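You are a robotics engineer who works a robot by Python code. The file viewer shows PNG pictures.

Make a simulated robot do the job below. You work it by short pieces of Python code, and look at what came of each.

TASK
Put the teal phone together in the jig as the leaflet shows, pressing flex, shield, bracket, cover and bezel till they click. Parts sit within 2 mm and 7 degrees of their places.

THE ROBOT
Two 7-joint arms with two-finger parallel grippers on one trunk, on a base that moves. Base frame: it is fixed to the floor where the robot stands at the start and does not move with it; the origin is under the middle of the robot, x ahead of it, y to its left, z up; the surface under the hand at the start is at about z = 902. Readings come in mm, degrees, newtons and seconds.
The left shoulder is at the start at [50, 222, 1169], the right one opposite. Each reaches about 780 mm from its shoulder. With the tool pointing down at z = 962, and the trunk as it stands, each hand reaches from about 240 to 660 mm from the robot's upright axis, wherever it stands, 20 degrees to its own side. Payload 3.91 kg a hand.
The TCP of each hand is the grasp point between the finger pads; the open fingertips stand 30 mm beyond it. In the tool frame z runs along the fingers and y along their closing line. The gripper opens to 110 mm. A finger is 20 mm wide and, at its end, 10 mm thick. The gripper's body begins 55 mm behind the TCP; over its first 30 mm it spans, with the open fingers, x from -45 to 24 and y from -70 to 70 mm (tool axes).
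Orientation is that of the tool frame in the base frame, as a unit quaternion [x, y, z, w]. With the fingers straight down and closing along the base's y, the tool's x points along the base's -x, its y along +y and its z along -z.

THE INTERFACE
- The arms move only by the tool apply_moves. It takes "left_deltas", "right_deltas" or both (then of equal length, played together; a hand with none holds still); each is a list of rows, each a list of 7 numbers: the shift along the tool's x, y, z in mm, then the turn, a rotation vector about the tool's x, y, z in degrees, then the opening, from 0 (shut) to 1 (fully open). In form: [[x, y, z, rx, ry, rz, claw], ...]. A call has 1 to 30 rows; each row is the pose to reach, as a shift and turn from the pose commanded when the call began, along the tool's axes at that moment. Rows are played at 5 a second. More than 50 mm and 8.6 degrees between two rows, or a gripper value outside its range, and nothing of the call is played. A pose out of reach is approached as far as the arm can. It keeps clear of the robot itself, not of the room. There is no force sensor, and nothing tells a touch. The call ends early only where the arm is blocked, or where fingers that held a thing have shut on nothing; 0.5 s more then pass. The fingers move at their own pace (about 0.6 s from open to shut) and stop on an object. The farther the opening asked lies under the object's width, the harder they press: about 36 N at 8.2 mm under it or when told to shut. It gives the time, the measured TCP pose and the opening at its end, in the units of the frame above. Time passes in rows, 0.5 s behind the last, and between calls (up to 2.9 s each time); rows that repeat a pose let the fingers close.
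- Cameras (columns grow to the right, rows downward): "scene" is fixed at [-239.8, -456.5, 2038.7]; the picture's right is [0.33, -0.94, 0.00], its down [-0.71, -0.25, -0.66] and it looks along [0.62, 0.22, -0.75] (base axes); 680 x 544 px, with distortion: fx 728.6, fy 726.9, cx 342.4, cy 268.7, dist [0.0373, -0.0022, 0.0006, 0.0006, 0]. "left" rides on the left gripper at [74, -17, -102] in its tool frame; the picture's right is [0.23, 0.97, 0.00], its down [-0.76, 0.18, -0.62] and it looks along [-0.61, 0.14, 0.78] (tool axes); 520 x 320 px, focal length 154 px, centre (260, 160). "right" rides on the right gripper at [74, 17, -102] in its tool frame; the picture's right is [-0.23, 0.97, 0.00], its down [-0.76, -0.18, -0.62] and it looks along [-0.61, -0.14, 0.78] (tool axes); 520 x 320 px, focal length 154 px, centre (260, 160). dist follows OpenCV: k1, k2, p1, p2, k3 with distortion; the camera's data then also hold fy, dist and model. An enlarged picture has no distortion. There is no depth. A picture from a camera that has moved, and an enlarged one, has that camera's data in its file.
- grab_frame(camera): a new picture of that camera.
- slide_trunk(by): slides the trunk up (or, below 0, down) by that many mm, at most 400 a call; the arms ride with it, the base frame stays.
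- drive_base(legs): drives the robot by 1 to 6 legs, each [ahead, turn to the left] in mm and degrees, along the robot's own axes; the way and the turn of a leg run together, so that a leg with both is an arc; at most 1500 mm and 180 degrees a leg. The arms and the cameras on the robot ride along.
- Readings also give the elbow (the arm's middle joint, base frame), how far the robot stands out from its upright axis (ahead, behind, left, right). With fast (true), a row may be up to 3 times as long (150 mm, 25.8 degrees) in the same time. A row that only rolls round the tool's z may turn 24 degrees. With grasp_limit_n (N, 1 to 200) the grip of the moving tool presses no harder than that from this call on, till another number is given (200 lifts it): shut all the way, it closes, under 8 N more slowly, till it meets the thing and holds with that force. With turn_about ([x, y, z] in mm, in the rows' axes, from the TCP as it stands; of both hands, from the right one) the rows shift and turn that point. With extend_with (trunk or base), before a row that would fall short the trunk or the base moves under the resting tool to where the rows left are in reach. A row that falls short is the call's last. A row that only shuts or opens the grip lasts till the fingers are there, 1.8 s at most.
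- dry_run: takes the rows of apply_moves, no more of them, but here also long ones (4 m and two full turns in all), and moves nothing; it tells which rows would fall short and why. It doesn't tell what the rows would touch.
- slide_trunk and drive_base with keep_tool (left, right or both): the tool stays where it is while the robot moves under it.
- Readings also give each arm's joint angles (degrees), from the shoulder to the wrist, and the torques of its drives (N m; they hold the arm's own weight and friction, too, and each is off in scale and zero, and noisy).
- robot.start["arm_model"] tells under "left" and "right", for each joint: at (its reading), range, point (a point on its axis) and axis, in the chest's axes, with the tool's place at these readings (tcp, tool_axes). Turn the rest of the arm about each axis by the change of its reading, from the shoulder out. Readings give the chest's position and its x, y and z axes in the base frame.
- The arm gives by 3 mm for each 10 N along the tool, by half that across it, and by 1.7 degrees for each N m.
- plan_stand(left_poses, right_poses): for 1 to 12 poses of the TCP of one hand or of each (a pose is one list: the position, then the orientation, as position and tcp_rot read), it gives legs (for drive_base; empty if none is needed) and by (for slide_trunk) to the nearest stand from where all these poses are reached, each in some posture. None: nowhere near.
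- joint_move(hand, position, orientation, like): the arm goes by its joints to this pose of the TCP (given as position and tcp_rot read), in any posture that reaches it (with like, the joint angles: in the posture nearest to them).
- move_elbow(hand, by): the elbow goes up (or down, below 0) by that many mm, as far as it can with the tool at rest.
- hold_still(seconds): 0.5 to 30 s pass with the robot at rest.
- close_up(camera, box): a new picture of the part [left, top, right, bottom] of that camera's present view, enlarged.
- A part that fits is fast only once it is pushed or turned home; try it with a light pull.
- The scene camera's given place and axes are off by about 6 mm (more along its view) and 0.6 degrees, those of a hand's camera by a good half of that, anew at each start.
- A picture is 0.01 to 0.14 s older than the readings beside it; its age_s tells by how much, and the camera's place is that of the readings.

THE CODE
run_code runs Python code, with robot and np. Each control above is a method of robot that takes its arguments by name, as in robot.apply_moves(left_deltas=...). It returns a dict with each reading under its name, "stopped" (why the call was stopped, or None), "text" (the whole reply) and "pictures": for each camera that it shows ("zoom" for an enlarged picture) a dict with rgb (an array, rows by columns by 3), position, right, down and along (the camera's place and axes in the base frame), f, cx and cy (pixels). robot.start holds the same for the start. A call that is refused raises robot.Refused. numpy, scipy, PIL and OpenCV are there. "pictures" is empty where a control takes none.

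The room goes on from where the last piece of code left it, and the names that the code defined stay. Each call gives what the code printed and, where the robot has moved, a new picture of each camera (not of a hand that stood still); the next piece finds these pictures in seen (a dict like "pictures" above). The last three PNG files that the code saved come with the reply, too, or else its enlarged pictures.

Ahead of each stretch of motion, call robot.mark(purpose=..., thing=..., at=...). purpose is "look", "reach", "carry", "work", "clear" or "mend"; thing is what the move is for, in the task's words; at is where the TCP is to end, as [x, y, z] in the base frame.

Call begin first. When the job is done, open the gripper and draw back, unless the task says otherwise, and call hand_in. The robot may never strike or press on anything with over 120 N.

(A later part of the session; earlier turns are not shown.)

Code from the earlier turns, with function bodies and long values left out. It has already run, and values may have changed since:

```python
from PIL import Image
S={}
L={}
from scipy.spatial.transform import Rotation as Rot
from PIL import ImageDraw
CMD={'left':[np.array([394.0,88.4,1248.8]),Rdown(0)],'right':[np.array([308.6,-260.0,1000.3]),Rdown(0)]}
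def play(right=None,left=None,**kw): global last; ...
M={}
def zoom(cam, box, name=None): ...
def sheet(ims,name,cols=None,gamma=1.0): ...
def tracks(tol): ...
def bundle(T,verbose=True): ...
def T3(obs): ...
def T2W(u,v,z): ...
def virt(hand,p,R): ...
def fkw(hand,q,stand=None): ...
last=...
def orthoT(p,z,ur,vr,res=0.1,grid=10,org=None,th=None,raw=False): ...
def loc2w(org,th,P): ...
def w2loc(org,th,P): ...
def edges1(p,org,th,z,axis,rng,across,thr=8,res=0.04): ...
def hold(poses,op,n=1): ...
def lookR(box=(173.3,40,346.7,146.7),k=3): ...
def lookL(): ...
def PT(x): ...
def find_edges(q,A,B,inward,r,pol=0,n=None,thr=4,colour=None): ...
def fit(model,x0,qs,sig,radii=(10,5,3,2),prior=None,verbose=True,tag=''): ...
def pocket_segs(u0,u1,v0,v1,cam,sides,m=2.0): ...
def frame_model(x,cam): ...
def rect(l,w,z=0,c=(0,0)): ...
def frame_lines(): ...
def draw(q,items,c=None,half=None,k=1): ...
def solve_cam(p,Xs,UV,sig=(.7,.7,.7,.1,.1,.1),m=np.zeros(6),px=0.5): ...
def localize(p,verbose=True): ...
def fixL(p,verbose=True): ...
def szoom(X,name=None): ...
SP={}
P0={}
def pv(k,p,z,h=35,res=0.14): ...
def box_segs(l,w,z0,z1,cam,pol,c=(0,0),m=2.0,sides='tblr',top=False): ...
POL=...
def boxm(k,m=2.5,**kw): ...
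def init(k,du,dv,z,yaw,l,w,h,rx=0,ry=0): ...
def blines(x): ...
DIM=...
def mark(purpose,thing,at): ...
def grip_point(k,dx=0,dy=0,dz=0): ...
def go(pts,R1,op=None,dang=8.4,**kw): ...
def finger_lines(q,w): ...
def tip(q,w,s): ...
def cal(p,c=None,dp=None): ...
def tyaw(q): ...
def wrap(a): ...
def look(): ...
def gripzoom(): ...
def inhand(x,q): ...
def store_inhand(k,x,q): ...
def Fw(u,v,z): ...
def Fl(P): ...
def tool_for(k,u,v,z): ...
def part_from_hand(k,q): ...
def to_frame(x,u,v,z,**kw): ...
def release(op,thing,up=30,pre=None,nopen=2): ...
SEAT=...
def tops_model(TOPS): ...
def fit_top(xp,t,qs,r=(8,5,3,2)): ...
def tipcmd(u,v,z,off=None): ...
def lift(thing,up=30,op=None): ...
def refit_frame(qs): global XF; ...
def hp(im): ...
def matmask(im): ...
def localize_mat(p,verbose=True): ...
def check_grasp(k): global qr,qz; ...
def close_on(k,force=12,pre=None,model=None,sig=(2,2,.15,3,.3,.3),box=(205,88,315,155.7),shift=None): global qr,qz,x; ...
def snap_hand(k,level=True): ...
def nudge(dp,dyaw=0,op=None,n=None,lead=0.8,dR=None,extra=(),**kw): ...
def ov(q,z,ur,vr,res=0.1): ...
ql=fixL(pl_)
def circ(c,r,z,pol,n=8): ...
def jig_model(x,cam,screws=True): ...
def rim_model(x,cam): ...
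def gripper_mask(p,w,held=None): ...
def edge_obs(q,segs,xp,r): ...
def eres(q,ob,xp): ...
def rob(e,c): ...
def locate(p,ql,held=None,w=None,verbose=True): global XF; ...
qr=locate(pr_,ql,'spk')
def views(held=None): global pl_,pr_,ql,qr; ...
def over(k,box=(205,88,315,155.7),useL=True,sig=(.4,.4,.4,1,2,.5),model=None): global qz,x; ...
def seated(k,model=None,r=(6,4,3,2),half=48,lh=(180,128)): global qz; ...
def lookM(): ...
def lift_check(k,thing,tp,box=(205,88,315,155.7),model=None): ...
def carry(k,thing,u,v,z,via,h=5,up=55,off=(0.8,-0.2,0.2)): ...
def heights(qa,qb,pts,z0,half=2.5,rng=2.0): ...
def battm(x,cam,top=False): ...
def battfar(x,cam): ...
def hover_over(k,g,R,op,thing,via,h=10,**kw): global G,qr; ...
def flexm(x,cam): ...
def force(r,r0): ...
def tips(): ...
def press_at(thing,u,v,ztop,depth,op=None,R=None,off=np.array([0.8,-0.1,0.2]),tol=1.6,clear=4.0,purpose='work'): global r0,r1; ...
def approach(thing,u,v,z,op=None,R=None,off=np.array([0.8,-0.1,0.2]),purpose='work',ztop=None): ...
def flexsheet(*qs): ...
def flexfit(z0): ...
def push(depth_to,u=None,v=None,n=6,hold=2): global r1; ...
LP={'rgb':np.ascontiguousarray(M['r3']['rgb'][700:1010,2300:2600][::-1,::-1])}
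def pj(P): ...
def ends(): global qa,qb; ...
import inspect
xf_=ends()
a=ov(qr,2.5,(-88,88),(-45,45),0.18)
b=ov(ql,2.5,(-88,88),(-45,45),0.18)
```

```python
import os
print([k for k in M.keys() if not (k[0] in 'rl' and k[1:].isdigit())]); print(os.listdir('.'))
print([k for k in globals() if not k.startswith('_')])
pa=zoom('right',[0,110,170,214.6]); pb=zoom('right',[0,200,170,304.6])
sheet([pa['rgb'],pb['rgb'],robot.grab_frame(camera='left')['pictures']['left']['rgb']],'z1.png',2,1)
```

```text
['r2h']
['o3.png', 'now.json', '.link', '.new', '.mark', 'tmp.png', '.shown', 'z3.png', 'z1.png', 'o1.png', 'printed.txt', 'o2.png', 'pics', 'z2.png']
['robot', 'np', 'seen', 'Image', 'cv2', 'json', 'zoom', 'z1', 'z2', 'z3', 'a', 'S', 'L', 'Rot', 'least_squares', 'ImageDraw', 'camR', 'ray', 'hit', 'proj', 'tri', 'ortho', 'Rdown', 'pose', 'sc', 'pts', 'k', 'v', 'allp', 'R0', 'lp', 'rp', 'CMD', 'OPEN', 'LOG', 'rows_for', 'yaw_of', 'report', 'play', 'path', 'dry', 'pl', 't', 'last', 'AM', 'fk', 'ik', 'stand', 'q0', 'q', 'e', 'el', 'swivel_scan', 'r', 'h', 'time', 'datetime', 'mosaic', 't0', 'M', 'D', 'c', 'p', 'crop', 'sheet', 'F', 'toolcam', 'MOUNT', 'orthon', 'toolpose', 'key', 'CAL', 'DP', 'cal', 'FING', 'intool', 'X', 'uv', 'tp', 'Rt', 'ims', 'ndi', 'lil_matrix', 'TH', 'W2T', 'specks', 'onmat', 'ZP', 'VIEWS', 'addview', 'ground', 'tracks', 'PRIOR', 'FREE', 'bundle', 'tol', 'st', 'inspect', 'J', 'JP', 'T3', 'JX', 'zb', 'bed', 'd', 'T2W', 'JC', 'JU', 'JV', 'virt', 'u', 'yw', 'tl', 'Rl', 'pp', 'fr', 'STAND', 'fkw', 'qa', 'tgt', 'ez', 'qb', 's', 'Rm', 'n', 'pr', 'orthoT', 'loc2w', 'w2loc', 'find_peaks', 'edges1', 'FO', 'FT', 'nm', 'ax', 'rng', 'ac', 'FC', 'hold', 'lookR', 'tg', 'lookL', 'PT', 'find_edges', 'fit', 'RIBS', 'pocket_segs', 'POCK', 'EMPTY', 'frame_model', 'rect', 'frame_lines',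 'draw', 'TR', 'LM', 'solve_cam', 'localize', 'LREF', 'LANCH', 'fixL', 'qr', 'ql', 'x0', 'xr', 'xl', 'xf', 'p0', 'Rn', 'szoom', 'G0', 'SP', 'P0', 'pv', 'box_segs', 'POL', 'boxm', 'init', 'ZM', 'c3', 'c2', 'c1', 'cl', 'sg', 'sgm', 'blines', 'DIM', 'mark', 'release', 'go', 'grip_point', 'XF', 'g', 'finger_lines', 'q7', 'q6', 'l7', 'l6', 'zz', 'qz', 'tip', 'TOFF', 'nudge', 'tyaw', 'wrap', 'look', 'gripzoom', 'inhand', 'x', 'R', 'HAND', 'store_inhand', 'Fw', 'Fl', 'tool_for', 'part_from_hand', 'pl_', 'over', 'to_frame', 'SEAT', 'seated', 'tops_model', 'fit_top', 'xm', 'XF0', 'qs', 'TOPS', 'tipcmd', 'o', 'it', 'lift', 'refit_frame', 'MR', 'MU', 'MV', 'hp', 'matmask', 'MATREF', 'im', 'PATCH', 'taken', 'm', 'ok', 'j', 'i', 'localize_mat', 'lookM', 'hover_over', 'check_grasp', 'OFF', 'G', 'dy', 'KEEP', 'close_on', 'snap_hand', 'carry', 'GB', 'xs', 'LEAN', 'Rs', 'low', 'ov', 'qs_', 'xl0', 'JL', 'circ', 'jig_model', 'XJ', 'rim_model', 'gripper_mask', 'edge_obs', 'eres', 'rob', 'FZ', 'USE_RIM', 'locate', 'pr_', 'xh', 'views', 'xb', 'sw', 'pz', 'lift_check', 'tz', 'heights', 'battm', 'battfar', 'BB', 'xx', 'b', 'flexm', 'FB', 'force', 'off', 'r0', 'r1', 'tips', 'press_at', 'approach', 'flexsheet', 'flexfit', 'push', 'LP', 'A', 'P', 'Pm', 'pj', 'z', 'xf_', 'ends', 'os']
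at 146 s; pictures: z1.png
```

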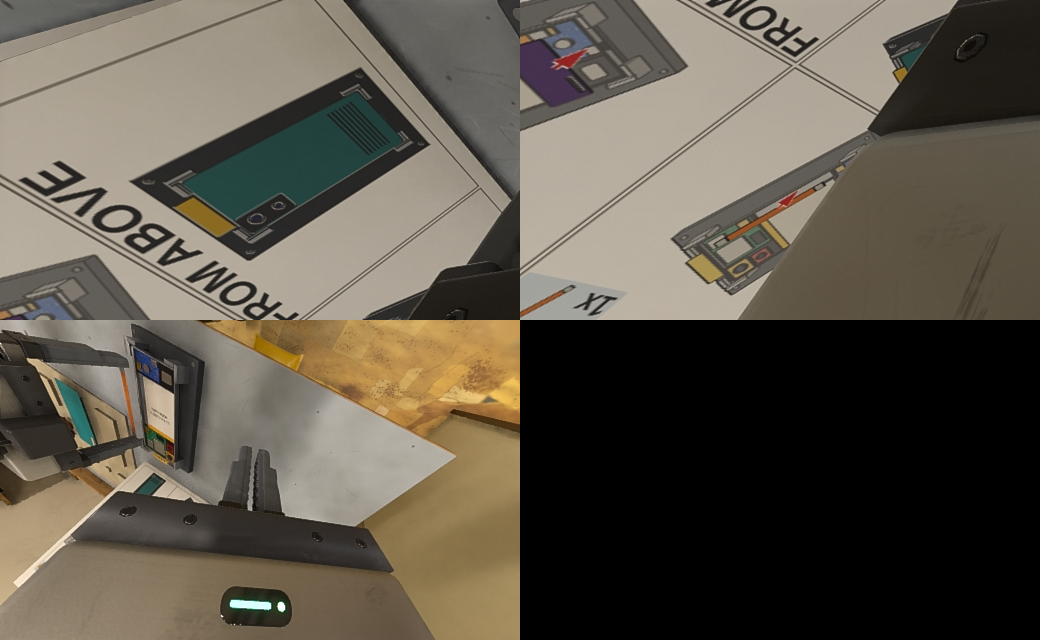

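```python
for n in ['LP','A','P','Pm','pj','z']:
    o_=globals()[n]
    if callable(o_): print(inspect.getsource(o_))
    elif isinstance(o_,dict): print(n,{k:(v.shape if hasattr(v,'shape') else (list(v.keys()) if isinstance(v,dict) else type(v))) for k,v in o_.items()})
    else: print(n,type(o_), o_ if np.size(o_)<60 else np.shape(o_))
print(type(L), type(S), type(P0), type(SP))
```

```text
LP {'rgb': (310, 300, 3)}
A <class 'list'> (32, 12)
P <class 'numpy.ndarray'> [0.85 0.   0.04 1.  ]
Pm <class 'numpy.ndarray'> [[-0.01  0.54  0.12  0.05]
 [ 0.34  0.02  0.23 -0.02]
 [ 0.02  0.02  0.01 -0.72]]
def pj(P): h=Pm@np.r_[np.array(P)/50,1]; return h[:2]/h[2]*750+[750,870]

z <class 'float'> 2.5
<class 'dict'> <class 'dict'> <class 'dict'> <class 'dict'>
at 146 s; pictures: none, as the robot has not moved
```

```python
im=Image.fromarray(LP['rgb']).resize((1500,1550),Image.BICUBIC); dr=ImageDraw.Draw(im)
for (cu,cv) in ((43,-30.5),(-59,-30.5)):
    dr.line([tuple(pj([cu+a_*5,cv+b_*4,2.5])) for a_,b_ in ((1,1),(1,-1),(-1,-1),(-1,1),(1,1))],fill=(0,255,255))
dr.line([tuple(pj([a_*81,b_*38,5.4])) for a_,b_ in ((1,1),(1,-1),(-1,-1),(-1,1),(1,1))],fill=(0,255,255))
for u_,col in ((-6,(255,0,255)),(-8,(0,255,0)),(-10,(255,255,0))):
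    for du in (-54,0,54):
        dr.line([tuple(pj([u_+du,-30.5,zz])) for zz in (2.5,45)],fill=col)
im.resize((1000,1033)).save('z1.png')
```

```text
at 146 s; pictures: z1.png
```

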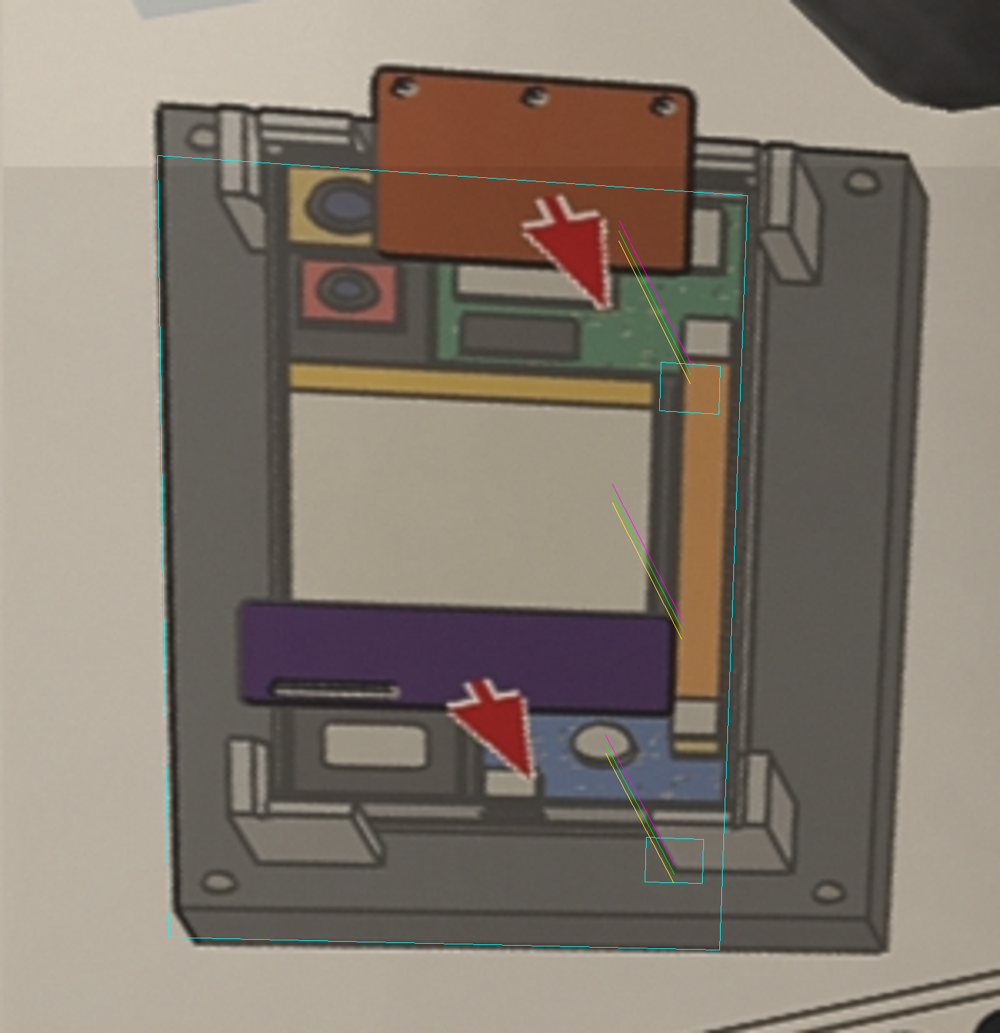

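```python
store_inhand('flex',xf_,qr)
p,R=CMD['right']; mark('mend','flex',p+[0,0,-22])
nudge(T2W(0,-0.2,-19.5),dyaw=-0.85,n=5); views(); xf_=part_from_hand('flex',qr); xf_=ends()
```

```text
right t 147.5 pos [545.1 105.6 964.1] cmd [543.94 105.22 964.55] yaw 71.36 (cmd 71.14) tilt [-0.09 -0.07] w 107.5 stop None
   q [94.6, -5.3, -98.3, 80.8, 96.1, -82.2, 16.3] tau [11.55, 0.28, 5.36, -0.18, -0.07, -0.01, 0.03] elb [515.4, -182.0, 1191.5]
located [(74, 0.19), (23, 0.13), (77, 0.21), (8, 0.07)] tool [545.57 104.75 963.73] yaw 71.42 - cmd [ 1.63 -0.46 -0.82] frame in jig [0.32 0.24] 0.15
located [(74, 0.19), (23, 0.12), (77, 0.21), (8, 0.08)] tool [545.57 104.76 963.73] yaw 71.42 - cmd [ 1.63 -0.46 -0.82] frame in jig [0.32 0.24] 0.15
 fit [543.8   99.86 934.02 -18.75   1.7   -0.02 108.     8.     0.6 ] sd [0.06 0.03 0.02 0.03 0.33 0.04 0.   0.   0.  ] n/med [(60, 0.28), (30, 1.16), (30, 0.61), (60, 0.12)]
   in hand: underside centre [ 5.21  0.06 -0.29] yaw -90.17 normal [1.69 0.14]
   flex [ -5.45 -30.02   5.82] 0.34311899936167833 tips [ -5.43 -24.81   5.53]
at 148 s; pictures: scene, right, z1.png
```

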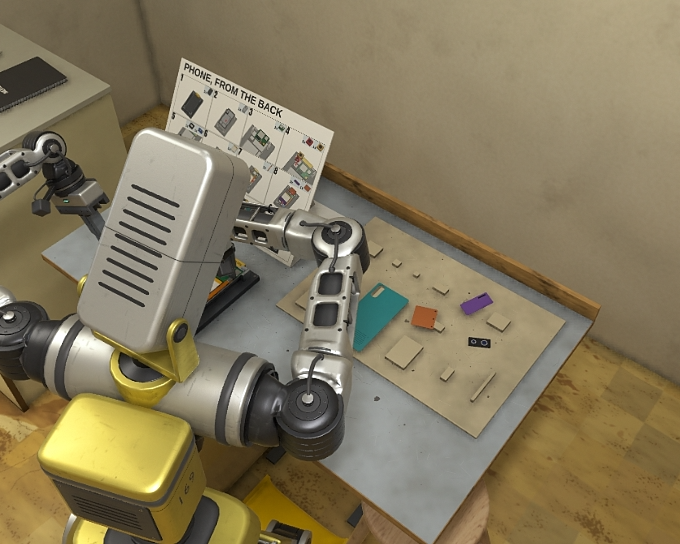

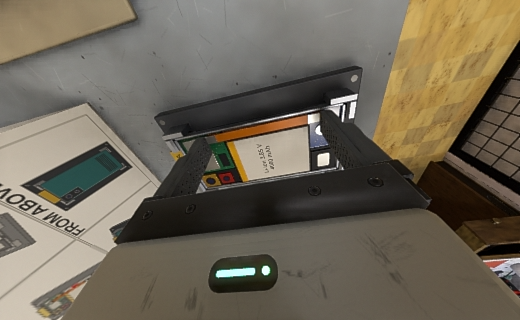

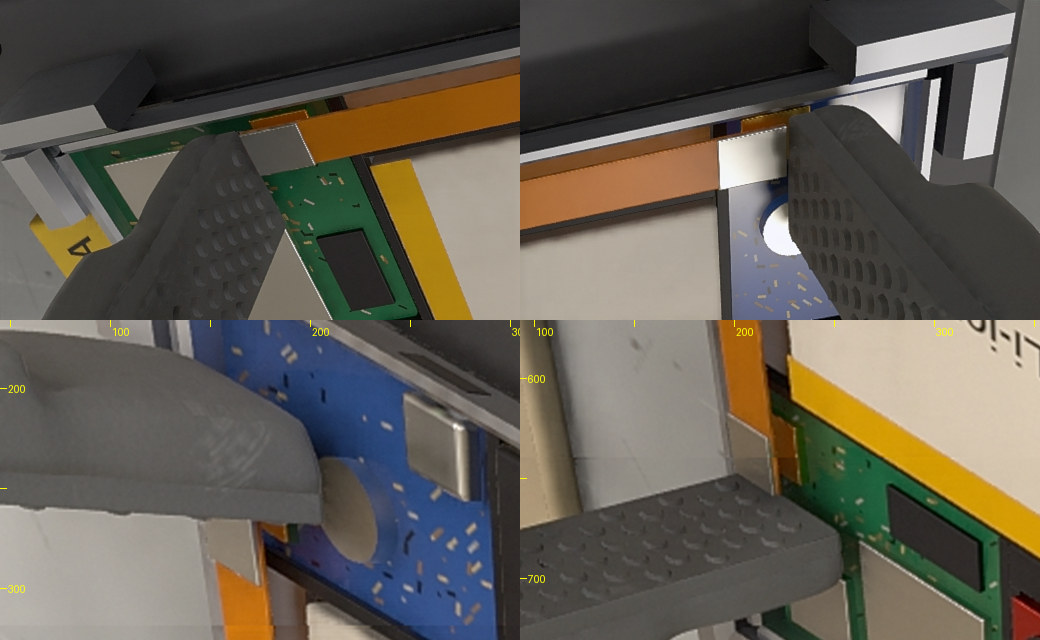

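```python
r0=last
nudge(T2W(-0.5,-0.35,-1.4),dyaw=-0.2,n=2); print(force(last,r0)); views(); xf_=part_from_hand('flex',qr); xf_=ends()
```

```text
right t 148.0 pos [545.2 106.5 963.4] cmd [543.36 105.05 963.15] yaw 70.78 (cmd 70.94) tilt [0. 0.] w 107.5 stop None
   q [94.6, -5.5, -98.2, 80.7, 96.1, -82.2, 16.8] tau [11.53, 0.36, 5.59, -0.46, -0.02, -0.04, 0.02] elb [515.1, -178.8, 1192.6]
[0.41 0.34 0.11]
located [(75, 0.15), (24, 0.13), (81, 0.15), (8, 0.05)] tool [545.12 105.77 963.4 ] yaw 70.94 - cmd [1.76 0.72 0.25] frame in jig [0.31 0.24] 0.16
located [(75, 0.16), (23, 0.14), (81, 0.17), (10, 0.08)] tool [545.11 105.78 963.39] yaw 70.93 - cmd [1.75 0.73 0.24] frame in jig [0.31 0.24] 0.16
 fit [543.16 100.81 933.84 -19.27   0.15   0.03 108.     8.     0.6 ] sd [0.05 0.02 0.02 0.03 0.33 0.04 0.   0.   0.  ] n/med [(60, 0.36), (30, 1.19), (30, 0.49), (60, 0.11)]
   in hand: underside centre [ 5.3   0.18 -0.44] yaw -90.21 normal [0.2  0.05]
   flex [ -6.36 -29.33   5.64] -0.19031189535073167 tips [ -6.18 -24.03   5.19]
at 148 s; pictures: scene, z1.png
```

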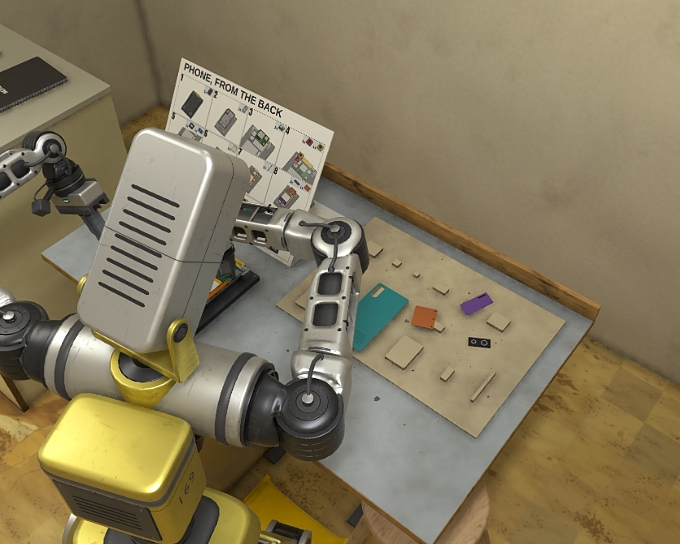

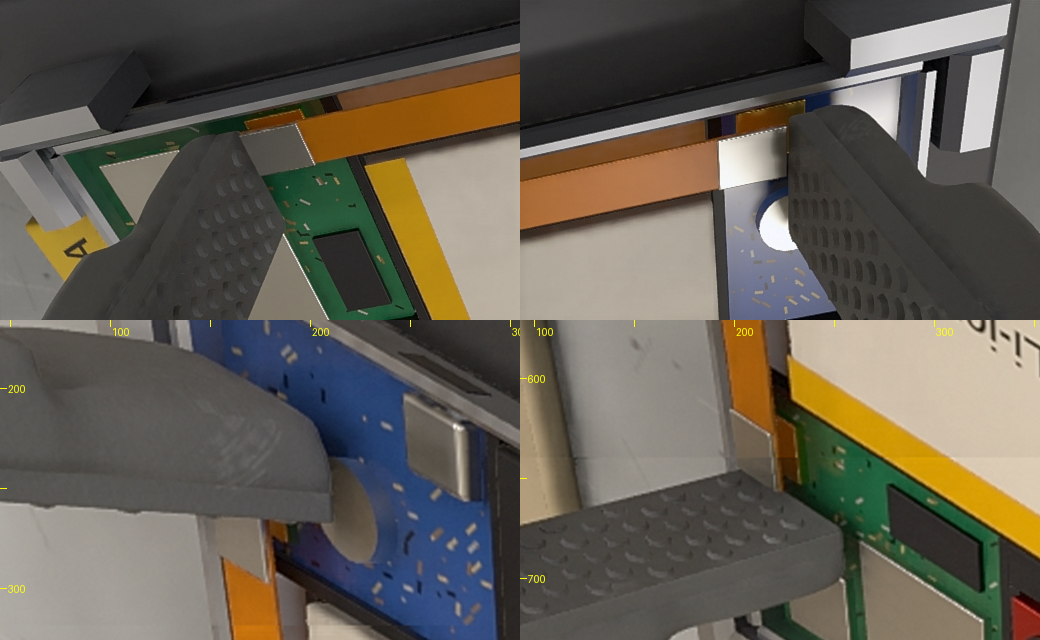

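```python
nudge(T2W(0.05,-0.9,-1.1),n=2); print(force(last,r0)); views(); xf_=part_from_hand('flex',qr); xf_=ends()
```

```text
right t 148.6 pos [544.3 104.9 963.4] cmd [543.11 104.18 962.05] yaw 70.78 (cmd 70.94) tilt [0. 0.] w 107.5 stop None
   q [94.4, -5.2, -98.4, 81.0, 95.9, -82.0, 17.0] tau [11.43, 0.0, 5.24, -0.6, -0.05, 0.03, -0.03] elb [515.3, -178.8, 1189.5]
[ 0.73  1.14 -0.96]
located [(73, 0.17), (22, 0.13), (81, 0.15), (8, 0.09)] tool [544.63 104.55 962.28] yaw 70.92 - cmd [1.52 0.37 0.23] frame in jig [0.32 0.24] 0.16
located [(73, 0.17), (22, 0.13), (82, 0.15), (8, 0.07)] tool [544.62 104.56 962.27] yaw 70.91 - cmd [1.52 0.37 0.22] frame in jig [0.32 0.24] 0.16
 fit [542.67  99.58 932.8  -19.29  -0.11  -0.02 108.     8.     0.6 ] sd [0.04 0.02 0.02 0.03 0.34 0.04 0.   0.   0.  ] n/med [(60, 0.32), (30, 0.95), (29, 0.26), (60, 0.12)]
   in hand: underside centre [ 5.34  0.18 -0.53] yaw -90.20 normal [-0.1   0.09]
   flex [ -6.42 -30.65   4.6 ] -0.21425417863326857 tips [ -6.24 -25.32   4.07]
at 149 s; pictures: scene, z1.png
```

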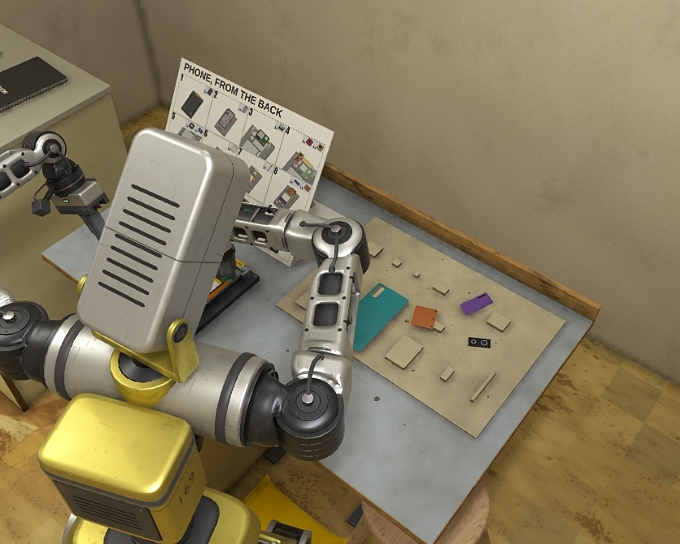

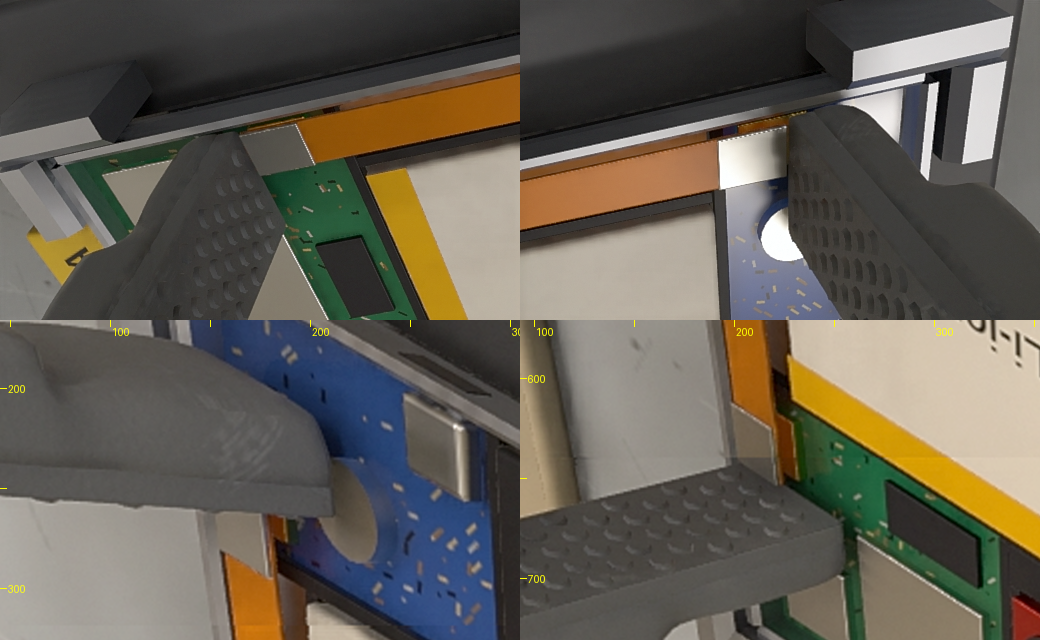

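```python
p,R=CMD['right']; U=T2W(1,0,0)
def tilt(a): return Rot.from_rotvec(U*a,degrees=True)*R
mark('work','flex',p)
r0=play(right=[(p,R,1.0),(p+[0,0,1.5],R,1.0),(p+[0,0,4],tilt(1.5),1.0),(p+[0,0,5],tilt(3),101/110),(p+[0,0,4.5],tilt(4),92/110),(p+[0,0,3.5],tilt(4),92/110)],grasp_limit_n=36)
xf_[2]-=0.45; xf_=ends()
```

```text
right t 150.1 pos [544.  104.3 966.9] cmd [543.11 104.18 965.55] yaw 70.94 (cmd 70.94) tilt [1.47 3.86] w 107.1 stop None
   q [94.4, -2.5, -97.6, 85.2, 93.7, -78.8, 18.8] tau [11.39, 1.0, 5.62, -0.07, -0.06, 0.07, 0.07] elb [515.1, -195.4, 1193.1]
located [(79, 0.23), (25, 0.17), (83, 0.22), (12, 0.1)] tool [544.62 104.52 965.57] yaw 70.96 - cmd [1.52 0.33 0.02] frame in jig [0.32 0.24] 0.18
 fit [541.74  98.33 933.12 -19.14   5.14  -0.28 108.     8.     0.6 ] sd [0.06 0.03 0.02 0.04 0.34 0.04 0.   0.   0.  ] n/med [(30, 0.17), (13, 0.45), (15, 0.08), (52, 0.12)]
   in hand: underside centre [9.1  0.79 1.88] yaw -90.10 normal [1.04 0.14]
   flex [ -6.91 -32.14   4.92] -0.08076025624660588 tips [ -6.13 -23.21   7.45]
at 150 s; pictures: scene, right, z1.png
```

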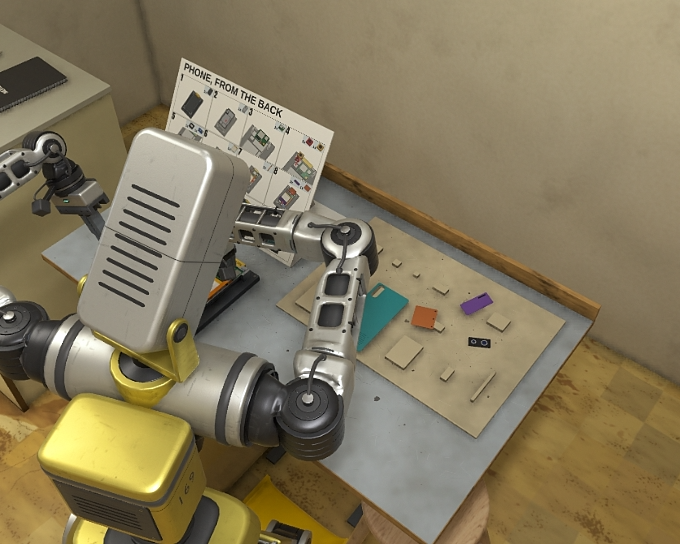

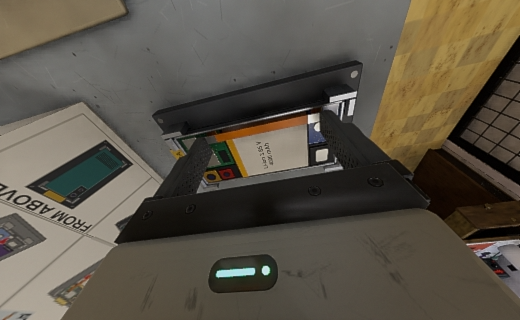

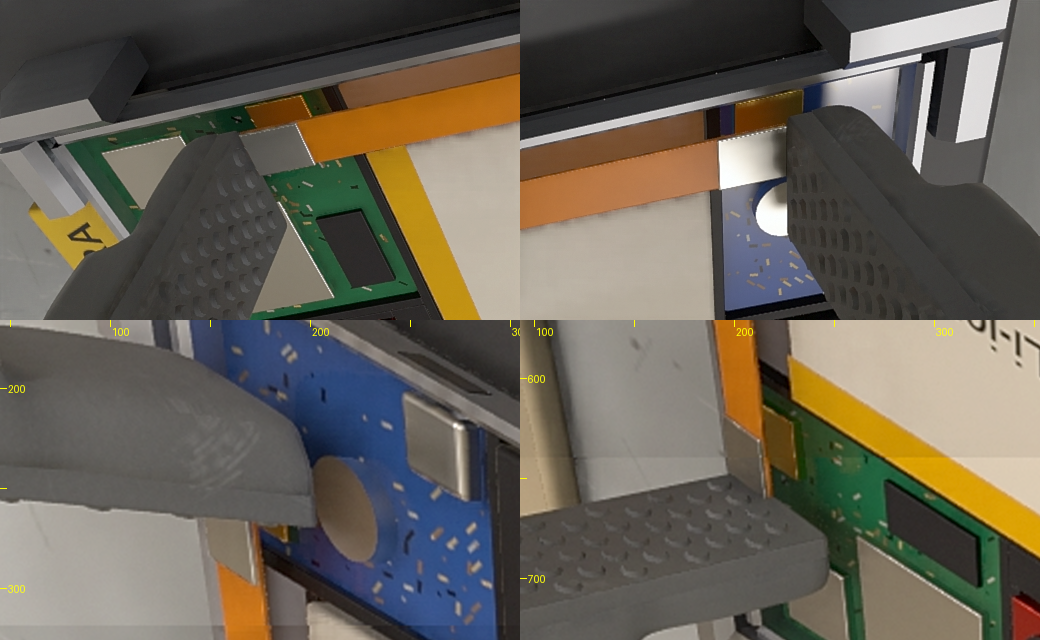

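```python
xf_=part_from_hand('flex',qr); xf_=ends(); f=Fl(xf_[:3])
d=T2W((-6-f[0])*0.5,(-30.5-f[1]),4.45-f[2]); mark('mend','flex',CMD['right'][0]+d)
nudge(d,n=3); views(); xf_=part_from_hand('flex',qr); xf_=ends()
```

```text
located [(79, 0.23), (25, 0.17), (82, 0.21), (12, 0.1)] tool [544.62 104.51 965.57] yaw 70.96 - cmd [1.52 0.33 0.02] frame in jig [0.32 0.24] 0.18
 fit [543.65 101.53 935.61 -19.13   5.38  -0.31 108.     8.     0.6 ] sd [0.06 0.03 0.02 0.04 0.33 0.04 0.   0.   0.  ] n/med [(58, 0.21), (26, 0.45), (30, 0.97), (60, 0.19)]
   in hand: underside centre [ 5.28  0.02 -0.34] yaw -90.08 normal [1.28 0.17]
   flex [ -6.15 -28.49   7.41] -0.07060471764322074 tips [ -6.13 -23.21   7.45]
right t 151.0 pos [543.7 103.4 963.2] cmd [542.52 102.27 962.59] yaw 70.94 (cmd 70.94) tilt [1.47 3.86] w 107.1 stop None
   q [94.2, -2.2, -97.8, 85.8, 93.4, -78.5, 19.0] tau [11.33, 0.13, 5.54, -0.42, -0.04, 0.06, 0.0] elb [517.1, -195.6, 1189.3]
located [(74, 0.13), (20, 0.15), (83, 0.15), (12, 0.15)] tool [543.15 102.49 962.77] yaw 70.96 - cmd [0.63 0.22 0.18] frame in jig [0.31 0.25] 0.19
located [(74, 0.14), (20, 0.13), (87, 0.15), (12, 0.14)] tool [543.15 102.49 962.76] yaw 70.96 - cmd [0.63 0.22 0.17] frame in jig [0.32 0.25] 0.19
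 fit [542.01  99.42 932.95 -19.28   3.69  -0.1  108.     8.     0.6 ] sd [0.05 0.03 0.02 0.04 0.34 0.04 0.   0.   0.  ] n/med [(53, 0.27), (30, 0.84), (28, 0.34), (60, 0.2)]
   in hand: underside centre [ 5.34  0.14 -0.49] yaw -90.24 normal [-0.3  -0.01]
   flex [ -7.02 -31.02   4.75] -0.23136889906641045 tips [ -6.88 -25.66   4.64]
at 151 s; pictures: scene, z1.png
```

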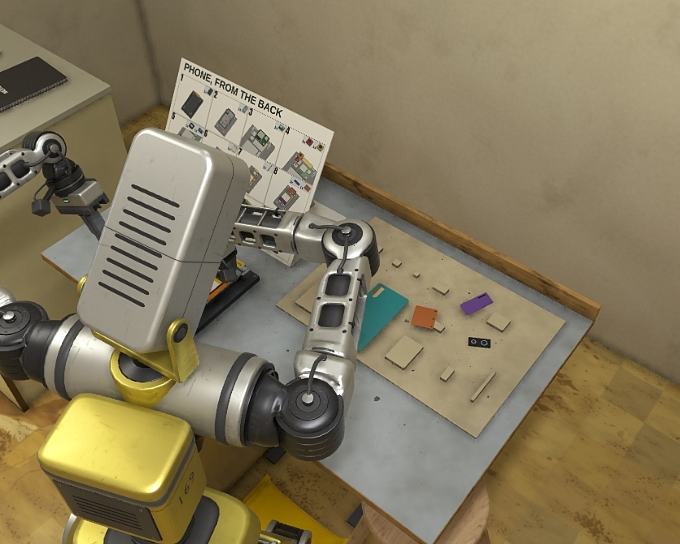

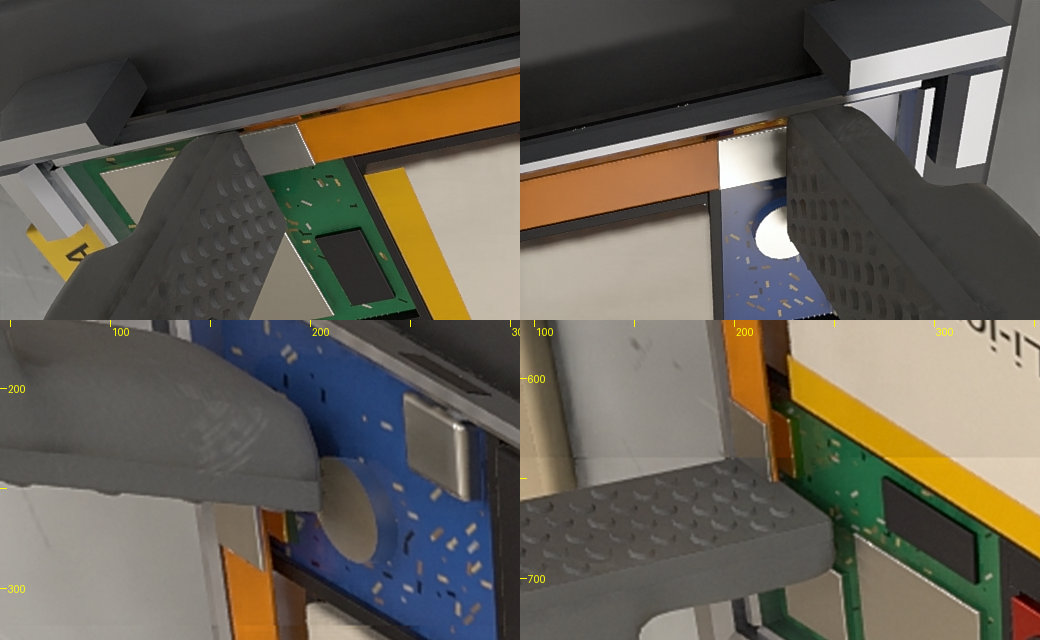

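```python
nudge(T2W(0.9,0.45,-0.35),n=2); views(); xf_=part_from_hand('flex',qr); xf_=ends()
```

```text
right t 151.6 pos [544.5 102.7 964.3] cmd [543.52 102.39 962.24] yaw 70.94 (cmd 70.94) tilt [1.38 3.79] w 107.1 stop None
   q [94.1, -2.3, -97.8, 85.5, 93.4, -78.6, 18.8] tau [11.38, 0.08, 5.74, -0.57, -0.02, 0.0, -0.02] elb [517.1, -195.6, 1189.3]
located [(73, 0.16), (20, 0.15), (85, 0.13), (12, 0.09)] tool [543.76 102.7  962.52] yaw 70.95 - cmd [0.25 0.31 0.28] frame in jig [0.33 0.26] 0.19
located [(73, 0.15), (20, 0.14), (82, 0.12), (12, 0.11)] tool [543.77 102.69 962.53] yaw 70.96 - cmd [0.25 0.3  0.29] frame in jig [0.33 0.26] 0.20
 fit [542.85  99.65 932.65 -19.18   5.4   -0.28 108.     8.     0.6 ] sd [0.05 0.03 0.02 0.04 0.32 0.04 0.   0.   0.  ] n/med [(60, 0.4), (30, 1.2), (25, 0.44), (60, 0.14)]
   in hand: underside centre [ 5.26 -0.04 -0.42] yaw -90.13 normal [1.4  0.14]
   flex [ -6.31 -30.54   4.45] -0.1344422571820587 tips [ -6.35 -25.27   4.4 ]
at 152 s; pictures: scene, z1.png
```

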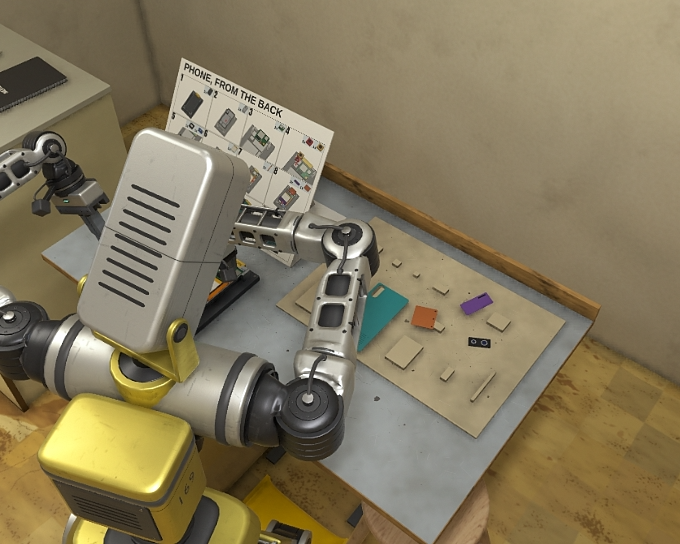

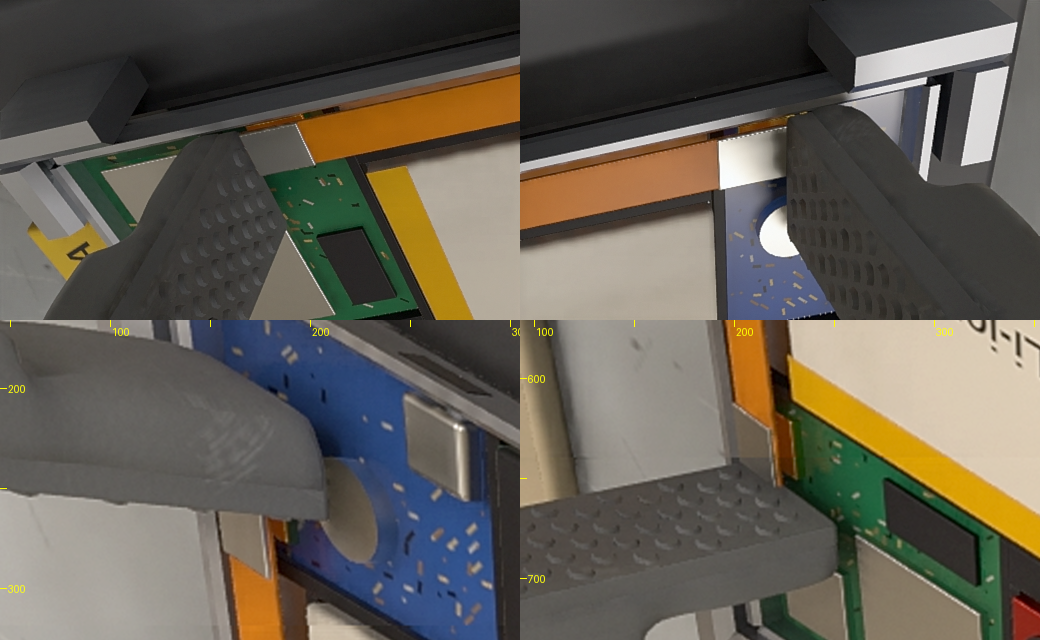

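```python
p,R=CMD['right']; mark('clear','flex',p+[0,0,5])
play(right=[(p,R,1.0)]*4+[(p+[0,0,2],R,1.0),(p+T2W(0,1,5),R,1.0)])
xf_[2]-=0.3; xf_[4:6]=0; xf_=ends()
```

```text
right t 153.2 pos [544.5 103.3 965.9] cmd [543.84 103.34 967.24] yaw 70.85 (cmd 70.94) tilt [1.38 3.79] w 110.0 stop None
   q [94.4, -2.3, -97.4, 85.3, 93.7, -79.1, 18.6] tau [12.15, 0.18, 5.82, -0.51, 0.05, -0.04, -0.01] elb [518.8, -194.1, 1192.2]
located [(78, 0.18), (24, 0.13), (83, 0.14), (12, 0.09)] tool [544.77 102.5  966.41] yaw 70.94 - cmd [ 0.92 -0.84 -0.83] frame in jig [0.35 0.25] 0.18
 fit [543.19  99.92 932.42 -19.04   1.93  -0.18 108.     8.     0.6 ] sd [0.05 0.03 0.02 0.04 0.34 0.04 0.   0.   0.  ] n/med [(60, 0.32), (19, 0.41), (26, 0.9), (60, 0.12)]
   in hand: underside centre [5.32 0.71 3.7 ] yaw -89.97 normal [-2.07  0.07]
   flex [ -6.09 -30.17   4.22] 0.02068651290457524 tips [ -5.39 -25.12   8.28]
at 153 s; pictures: scene, right, z1.png
```

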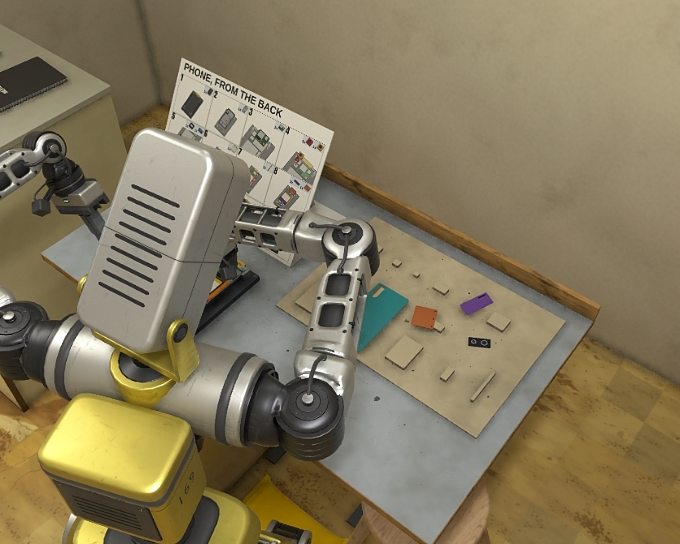

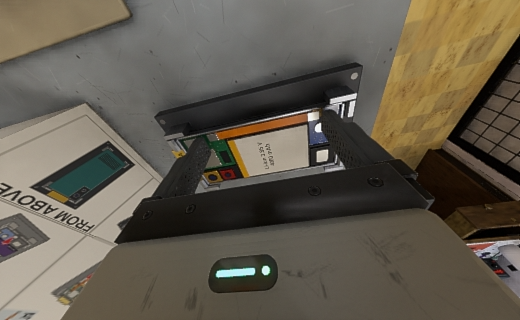

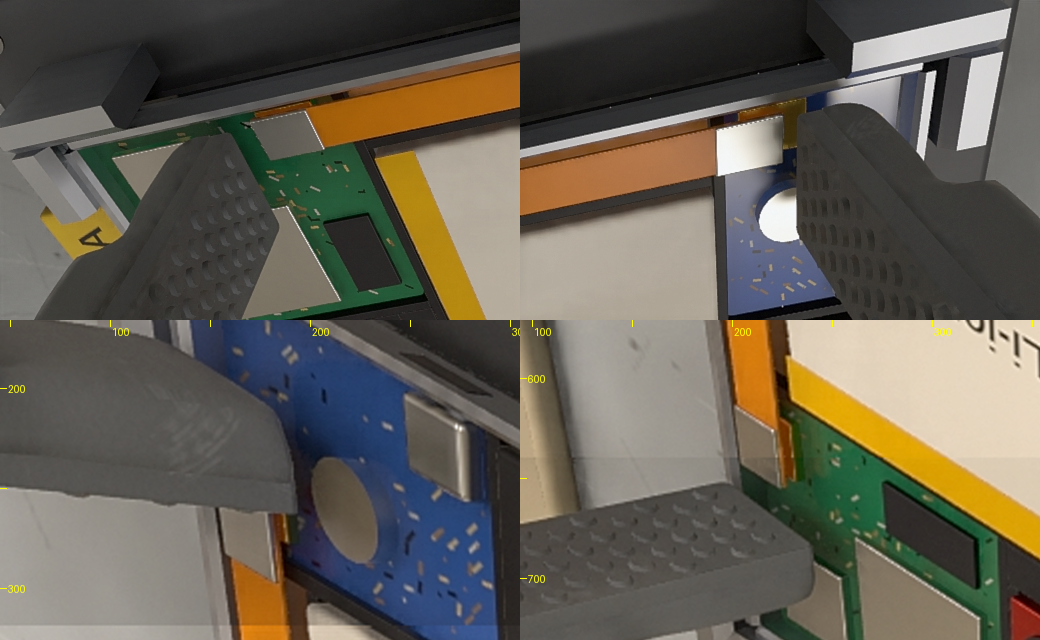

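```python
p,R=CMD['right']; mark('work','flex',p+T2W(-0.6,0.8,-5))
r0=play(right=[(p+T2W(-0.3,0.4,-0.3),R,100/110),(p+T2W(-0.6,0.8,-1.0),R,93/110),(p+T2W(-0.6,0.8,-1.6),R,93/110)])
xf_=ends()
```

```text
right t 154.5 pos [543.9 105.  965.2] cmd [543.54 104.29 965.64] yaw 70.85 (cmd 70.94) tilt [1.38 3.79] w 93.1 stop None
   q [94.2, -2.5, -97.5, 85.1, 93.6, -79.0, 18.7] tau [11.34, 0.13, 5.58, -0.47, -0.09, 0.12, 0.01] elb [516.1, -195.6, 1188.4]
located [(75, 0.21), (31, 0.11), (80, 0.15), (14, 0.13)] tool [544.77 104.17 965.64] yaw 70.94 - cmd [ 1.23 -0.13  0.  ] frame in jig [0.34 0.23] 0.18
 fit [543.15  99.88 932.38 -19.09   2.1   -0.15 108.     8.     0.6 ] sd [0.05 0.03 0.02 0.04 0.34 0.04 0.   0.   0.  ] n/med [(60, 0.28), (25, 0.88), (22, 0.37), (55, 0.11)]
   in hand: underside centre [6.9  0.19 2.86] yaw -90.04 normal [-1.92  0.05]
   flex [ -6.1  -30.2    4.18] -0.03544714341634858 tips [ -5.91 -23.52   7.51]
at 155 s; pictures: scene, right, z1.png
```

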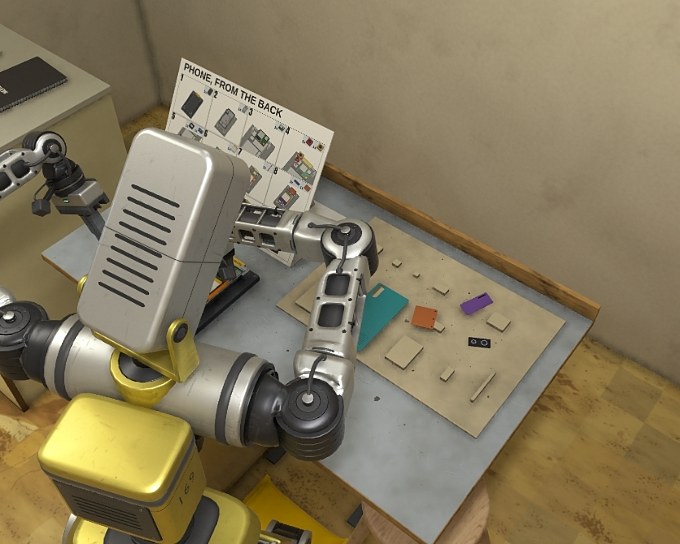

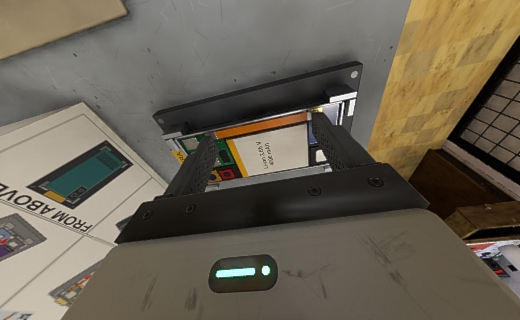

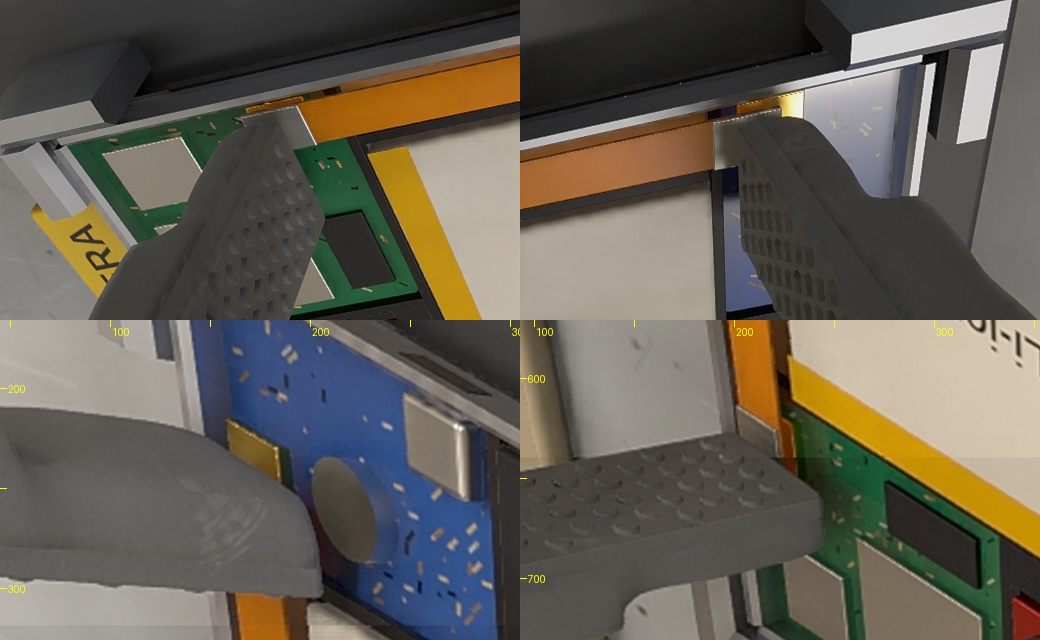

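```python
r1=nudge([0,0,-12],n=6,extra=[93]*2); print('force',force(r1,r0))
xf_[2]-=1.4; xf_=ends()
```

```text
right t 156.2 pos [543.8 104.5 962.7] cmd [543.54 104.29 953.64] yaw 70.85 (cmd 70.94) tilt [1.41 3.95] w 93.1 stop None
   q [93.7, -2.6, -97.5, 84.8, 93.3, -78.8, 18.5] tau [5.98, -0.91, 0.53, 0.18, -0.14, 0.35, 0.03] elb [517.2, -191.8, 1188.5]
force [ -0.13   1.77 -16.62]
located [(76, 0.19), (29, 0.09), (66, 0.34), (12, 0.09)] tool [544.37 104.33 962.41] yaw 70.96 - cmd [0.83 0.04 8.77] frame in jig [0.27 0.2 ] 0.13
 fit [543.12  99.97 930.76 -19.36   4.7    0.14 108.     8.     0.6 ] sd [0.05 0.02 0.02 0.04 0.34 0.04 0.   0.   0.  ] n/med [(45, 0.41), (16, 0.08), (17, 0.12), (55, 0.08)]
   in hand: underside centre [ 6.76 -0.24  1.25] yaw -90.31 normal [ 0.63 -0.12]
   flex [ -6.06 -30.1    2.56] -0.2453133450649716 tips [ -6.31 -23.44   4.28]
at 156 s; pictures: scene, z1.png
```

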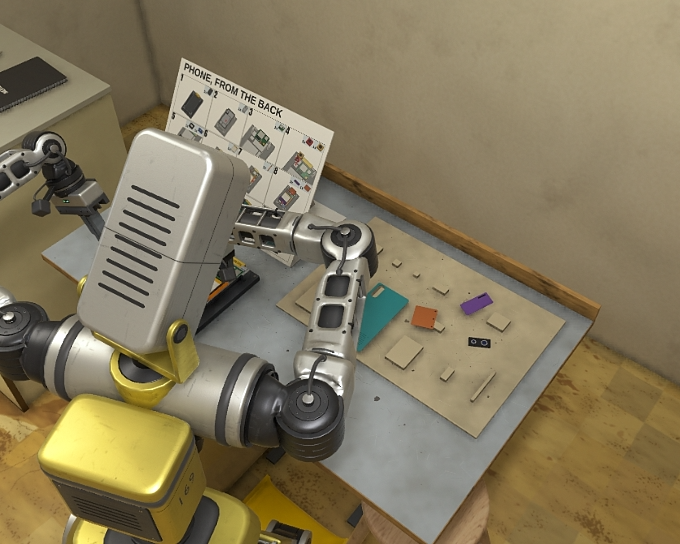

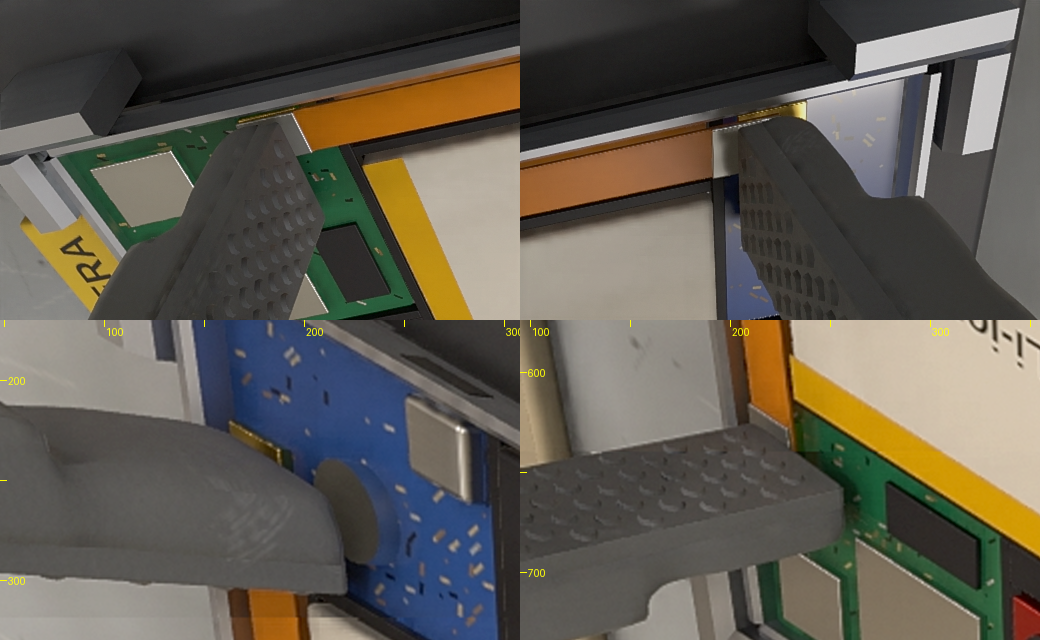

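```python
p,R=CMD['right']; mark('clear','flex',p+[0,0,17])
play(right=[(p+[0,0,dz],R,93/110) for dz in (3,8,13,17)])
xf_[2]+=0.7; xf_[4]=0; xf_=ends()
```

```text
right t 157.3 pos [543.4 105.  971.5] cmd [543.54 104.29 970.64] yaw 70.94 (cmd 70.94) tilt [1.38 3.79] w 93.1 stop None
   q [95.7, -2.6, -97.8, 85.2, 95.0, -78.7, 18.7] tau [11.74, 1.2, 5.67, -0.43, -0.01, 0.01, 0.01] elb [517.0, -193.4, 1198.3]
located [(75, 0.2), (54, 0.08), (81, 0.24), (10, 0.07)] tool [544.01 104.4  969.8 ] yaw 70.95 - cmd [ 0.47  0.11 -0.84] frame in jig [0.28 0.34] 0.08
 fit [543.13 100.18 932.38 -19.11   1.96  -0.16 108.     8.     0.6 ] sd [0.05 0.03 0.02 0.04 0.36 0.04 0.   0.   0.  ] n/med [(60, 0.26), (24, 0.75), (23, 0.57), (55, 0.16)]
   in hand: underside centre [ 6.9  -0.46  7.02] yaw -90.05 normal [-2.07  0.03]
   flex [ -6.1  -30.05   4.18] 0.05725346686870125 tips [ -6.59 -23.66  11.67]
at 157 s; pictures: scene, right, z1.png
```

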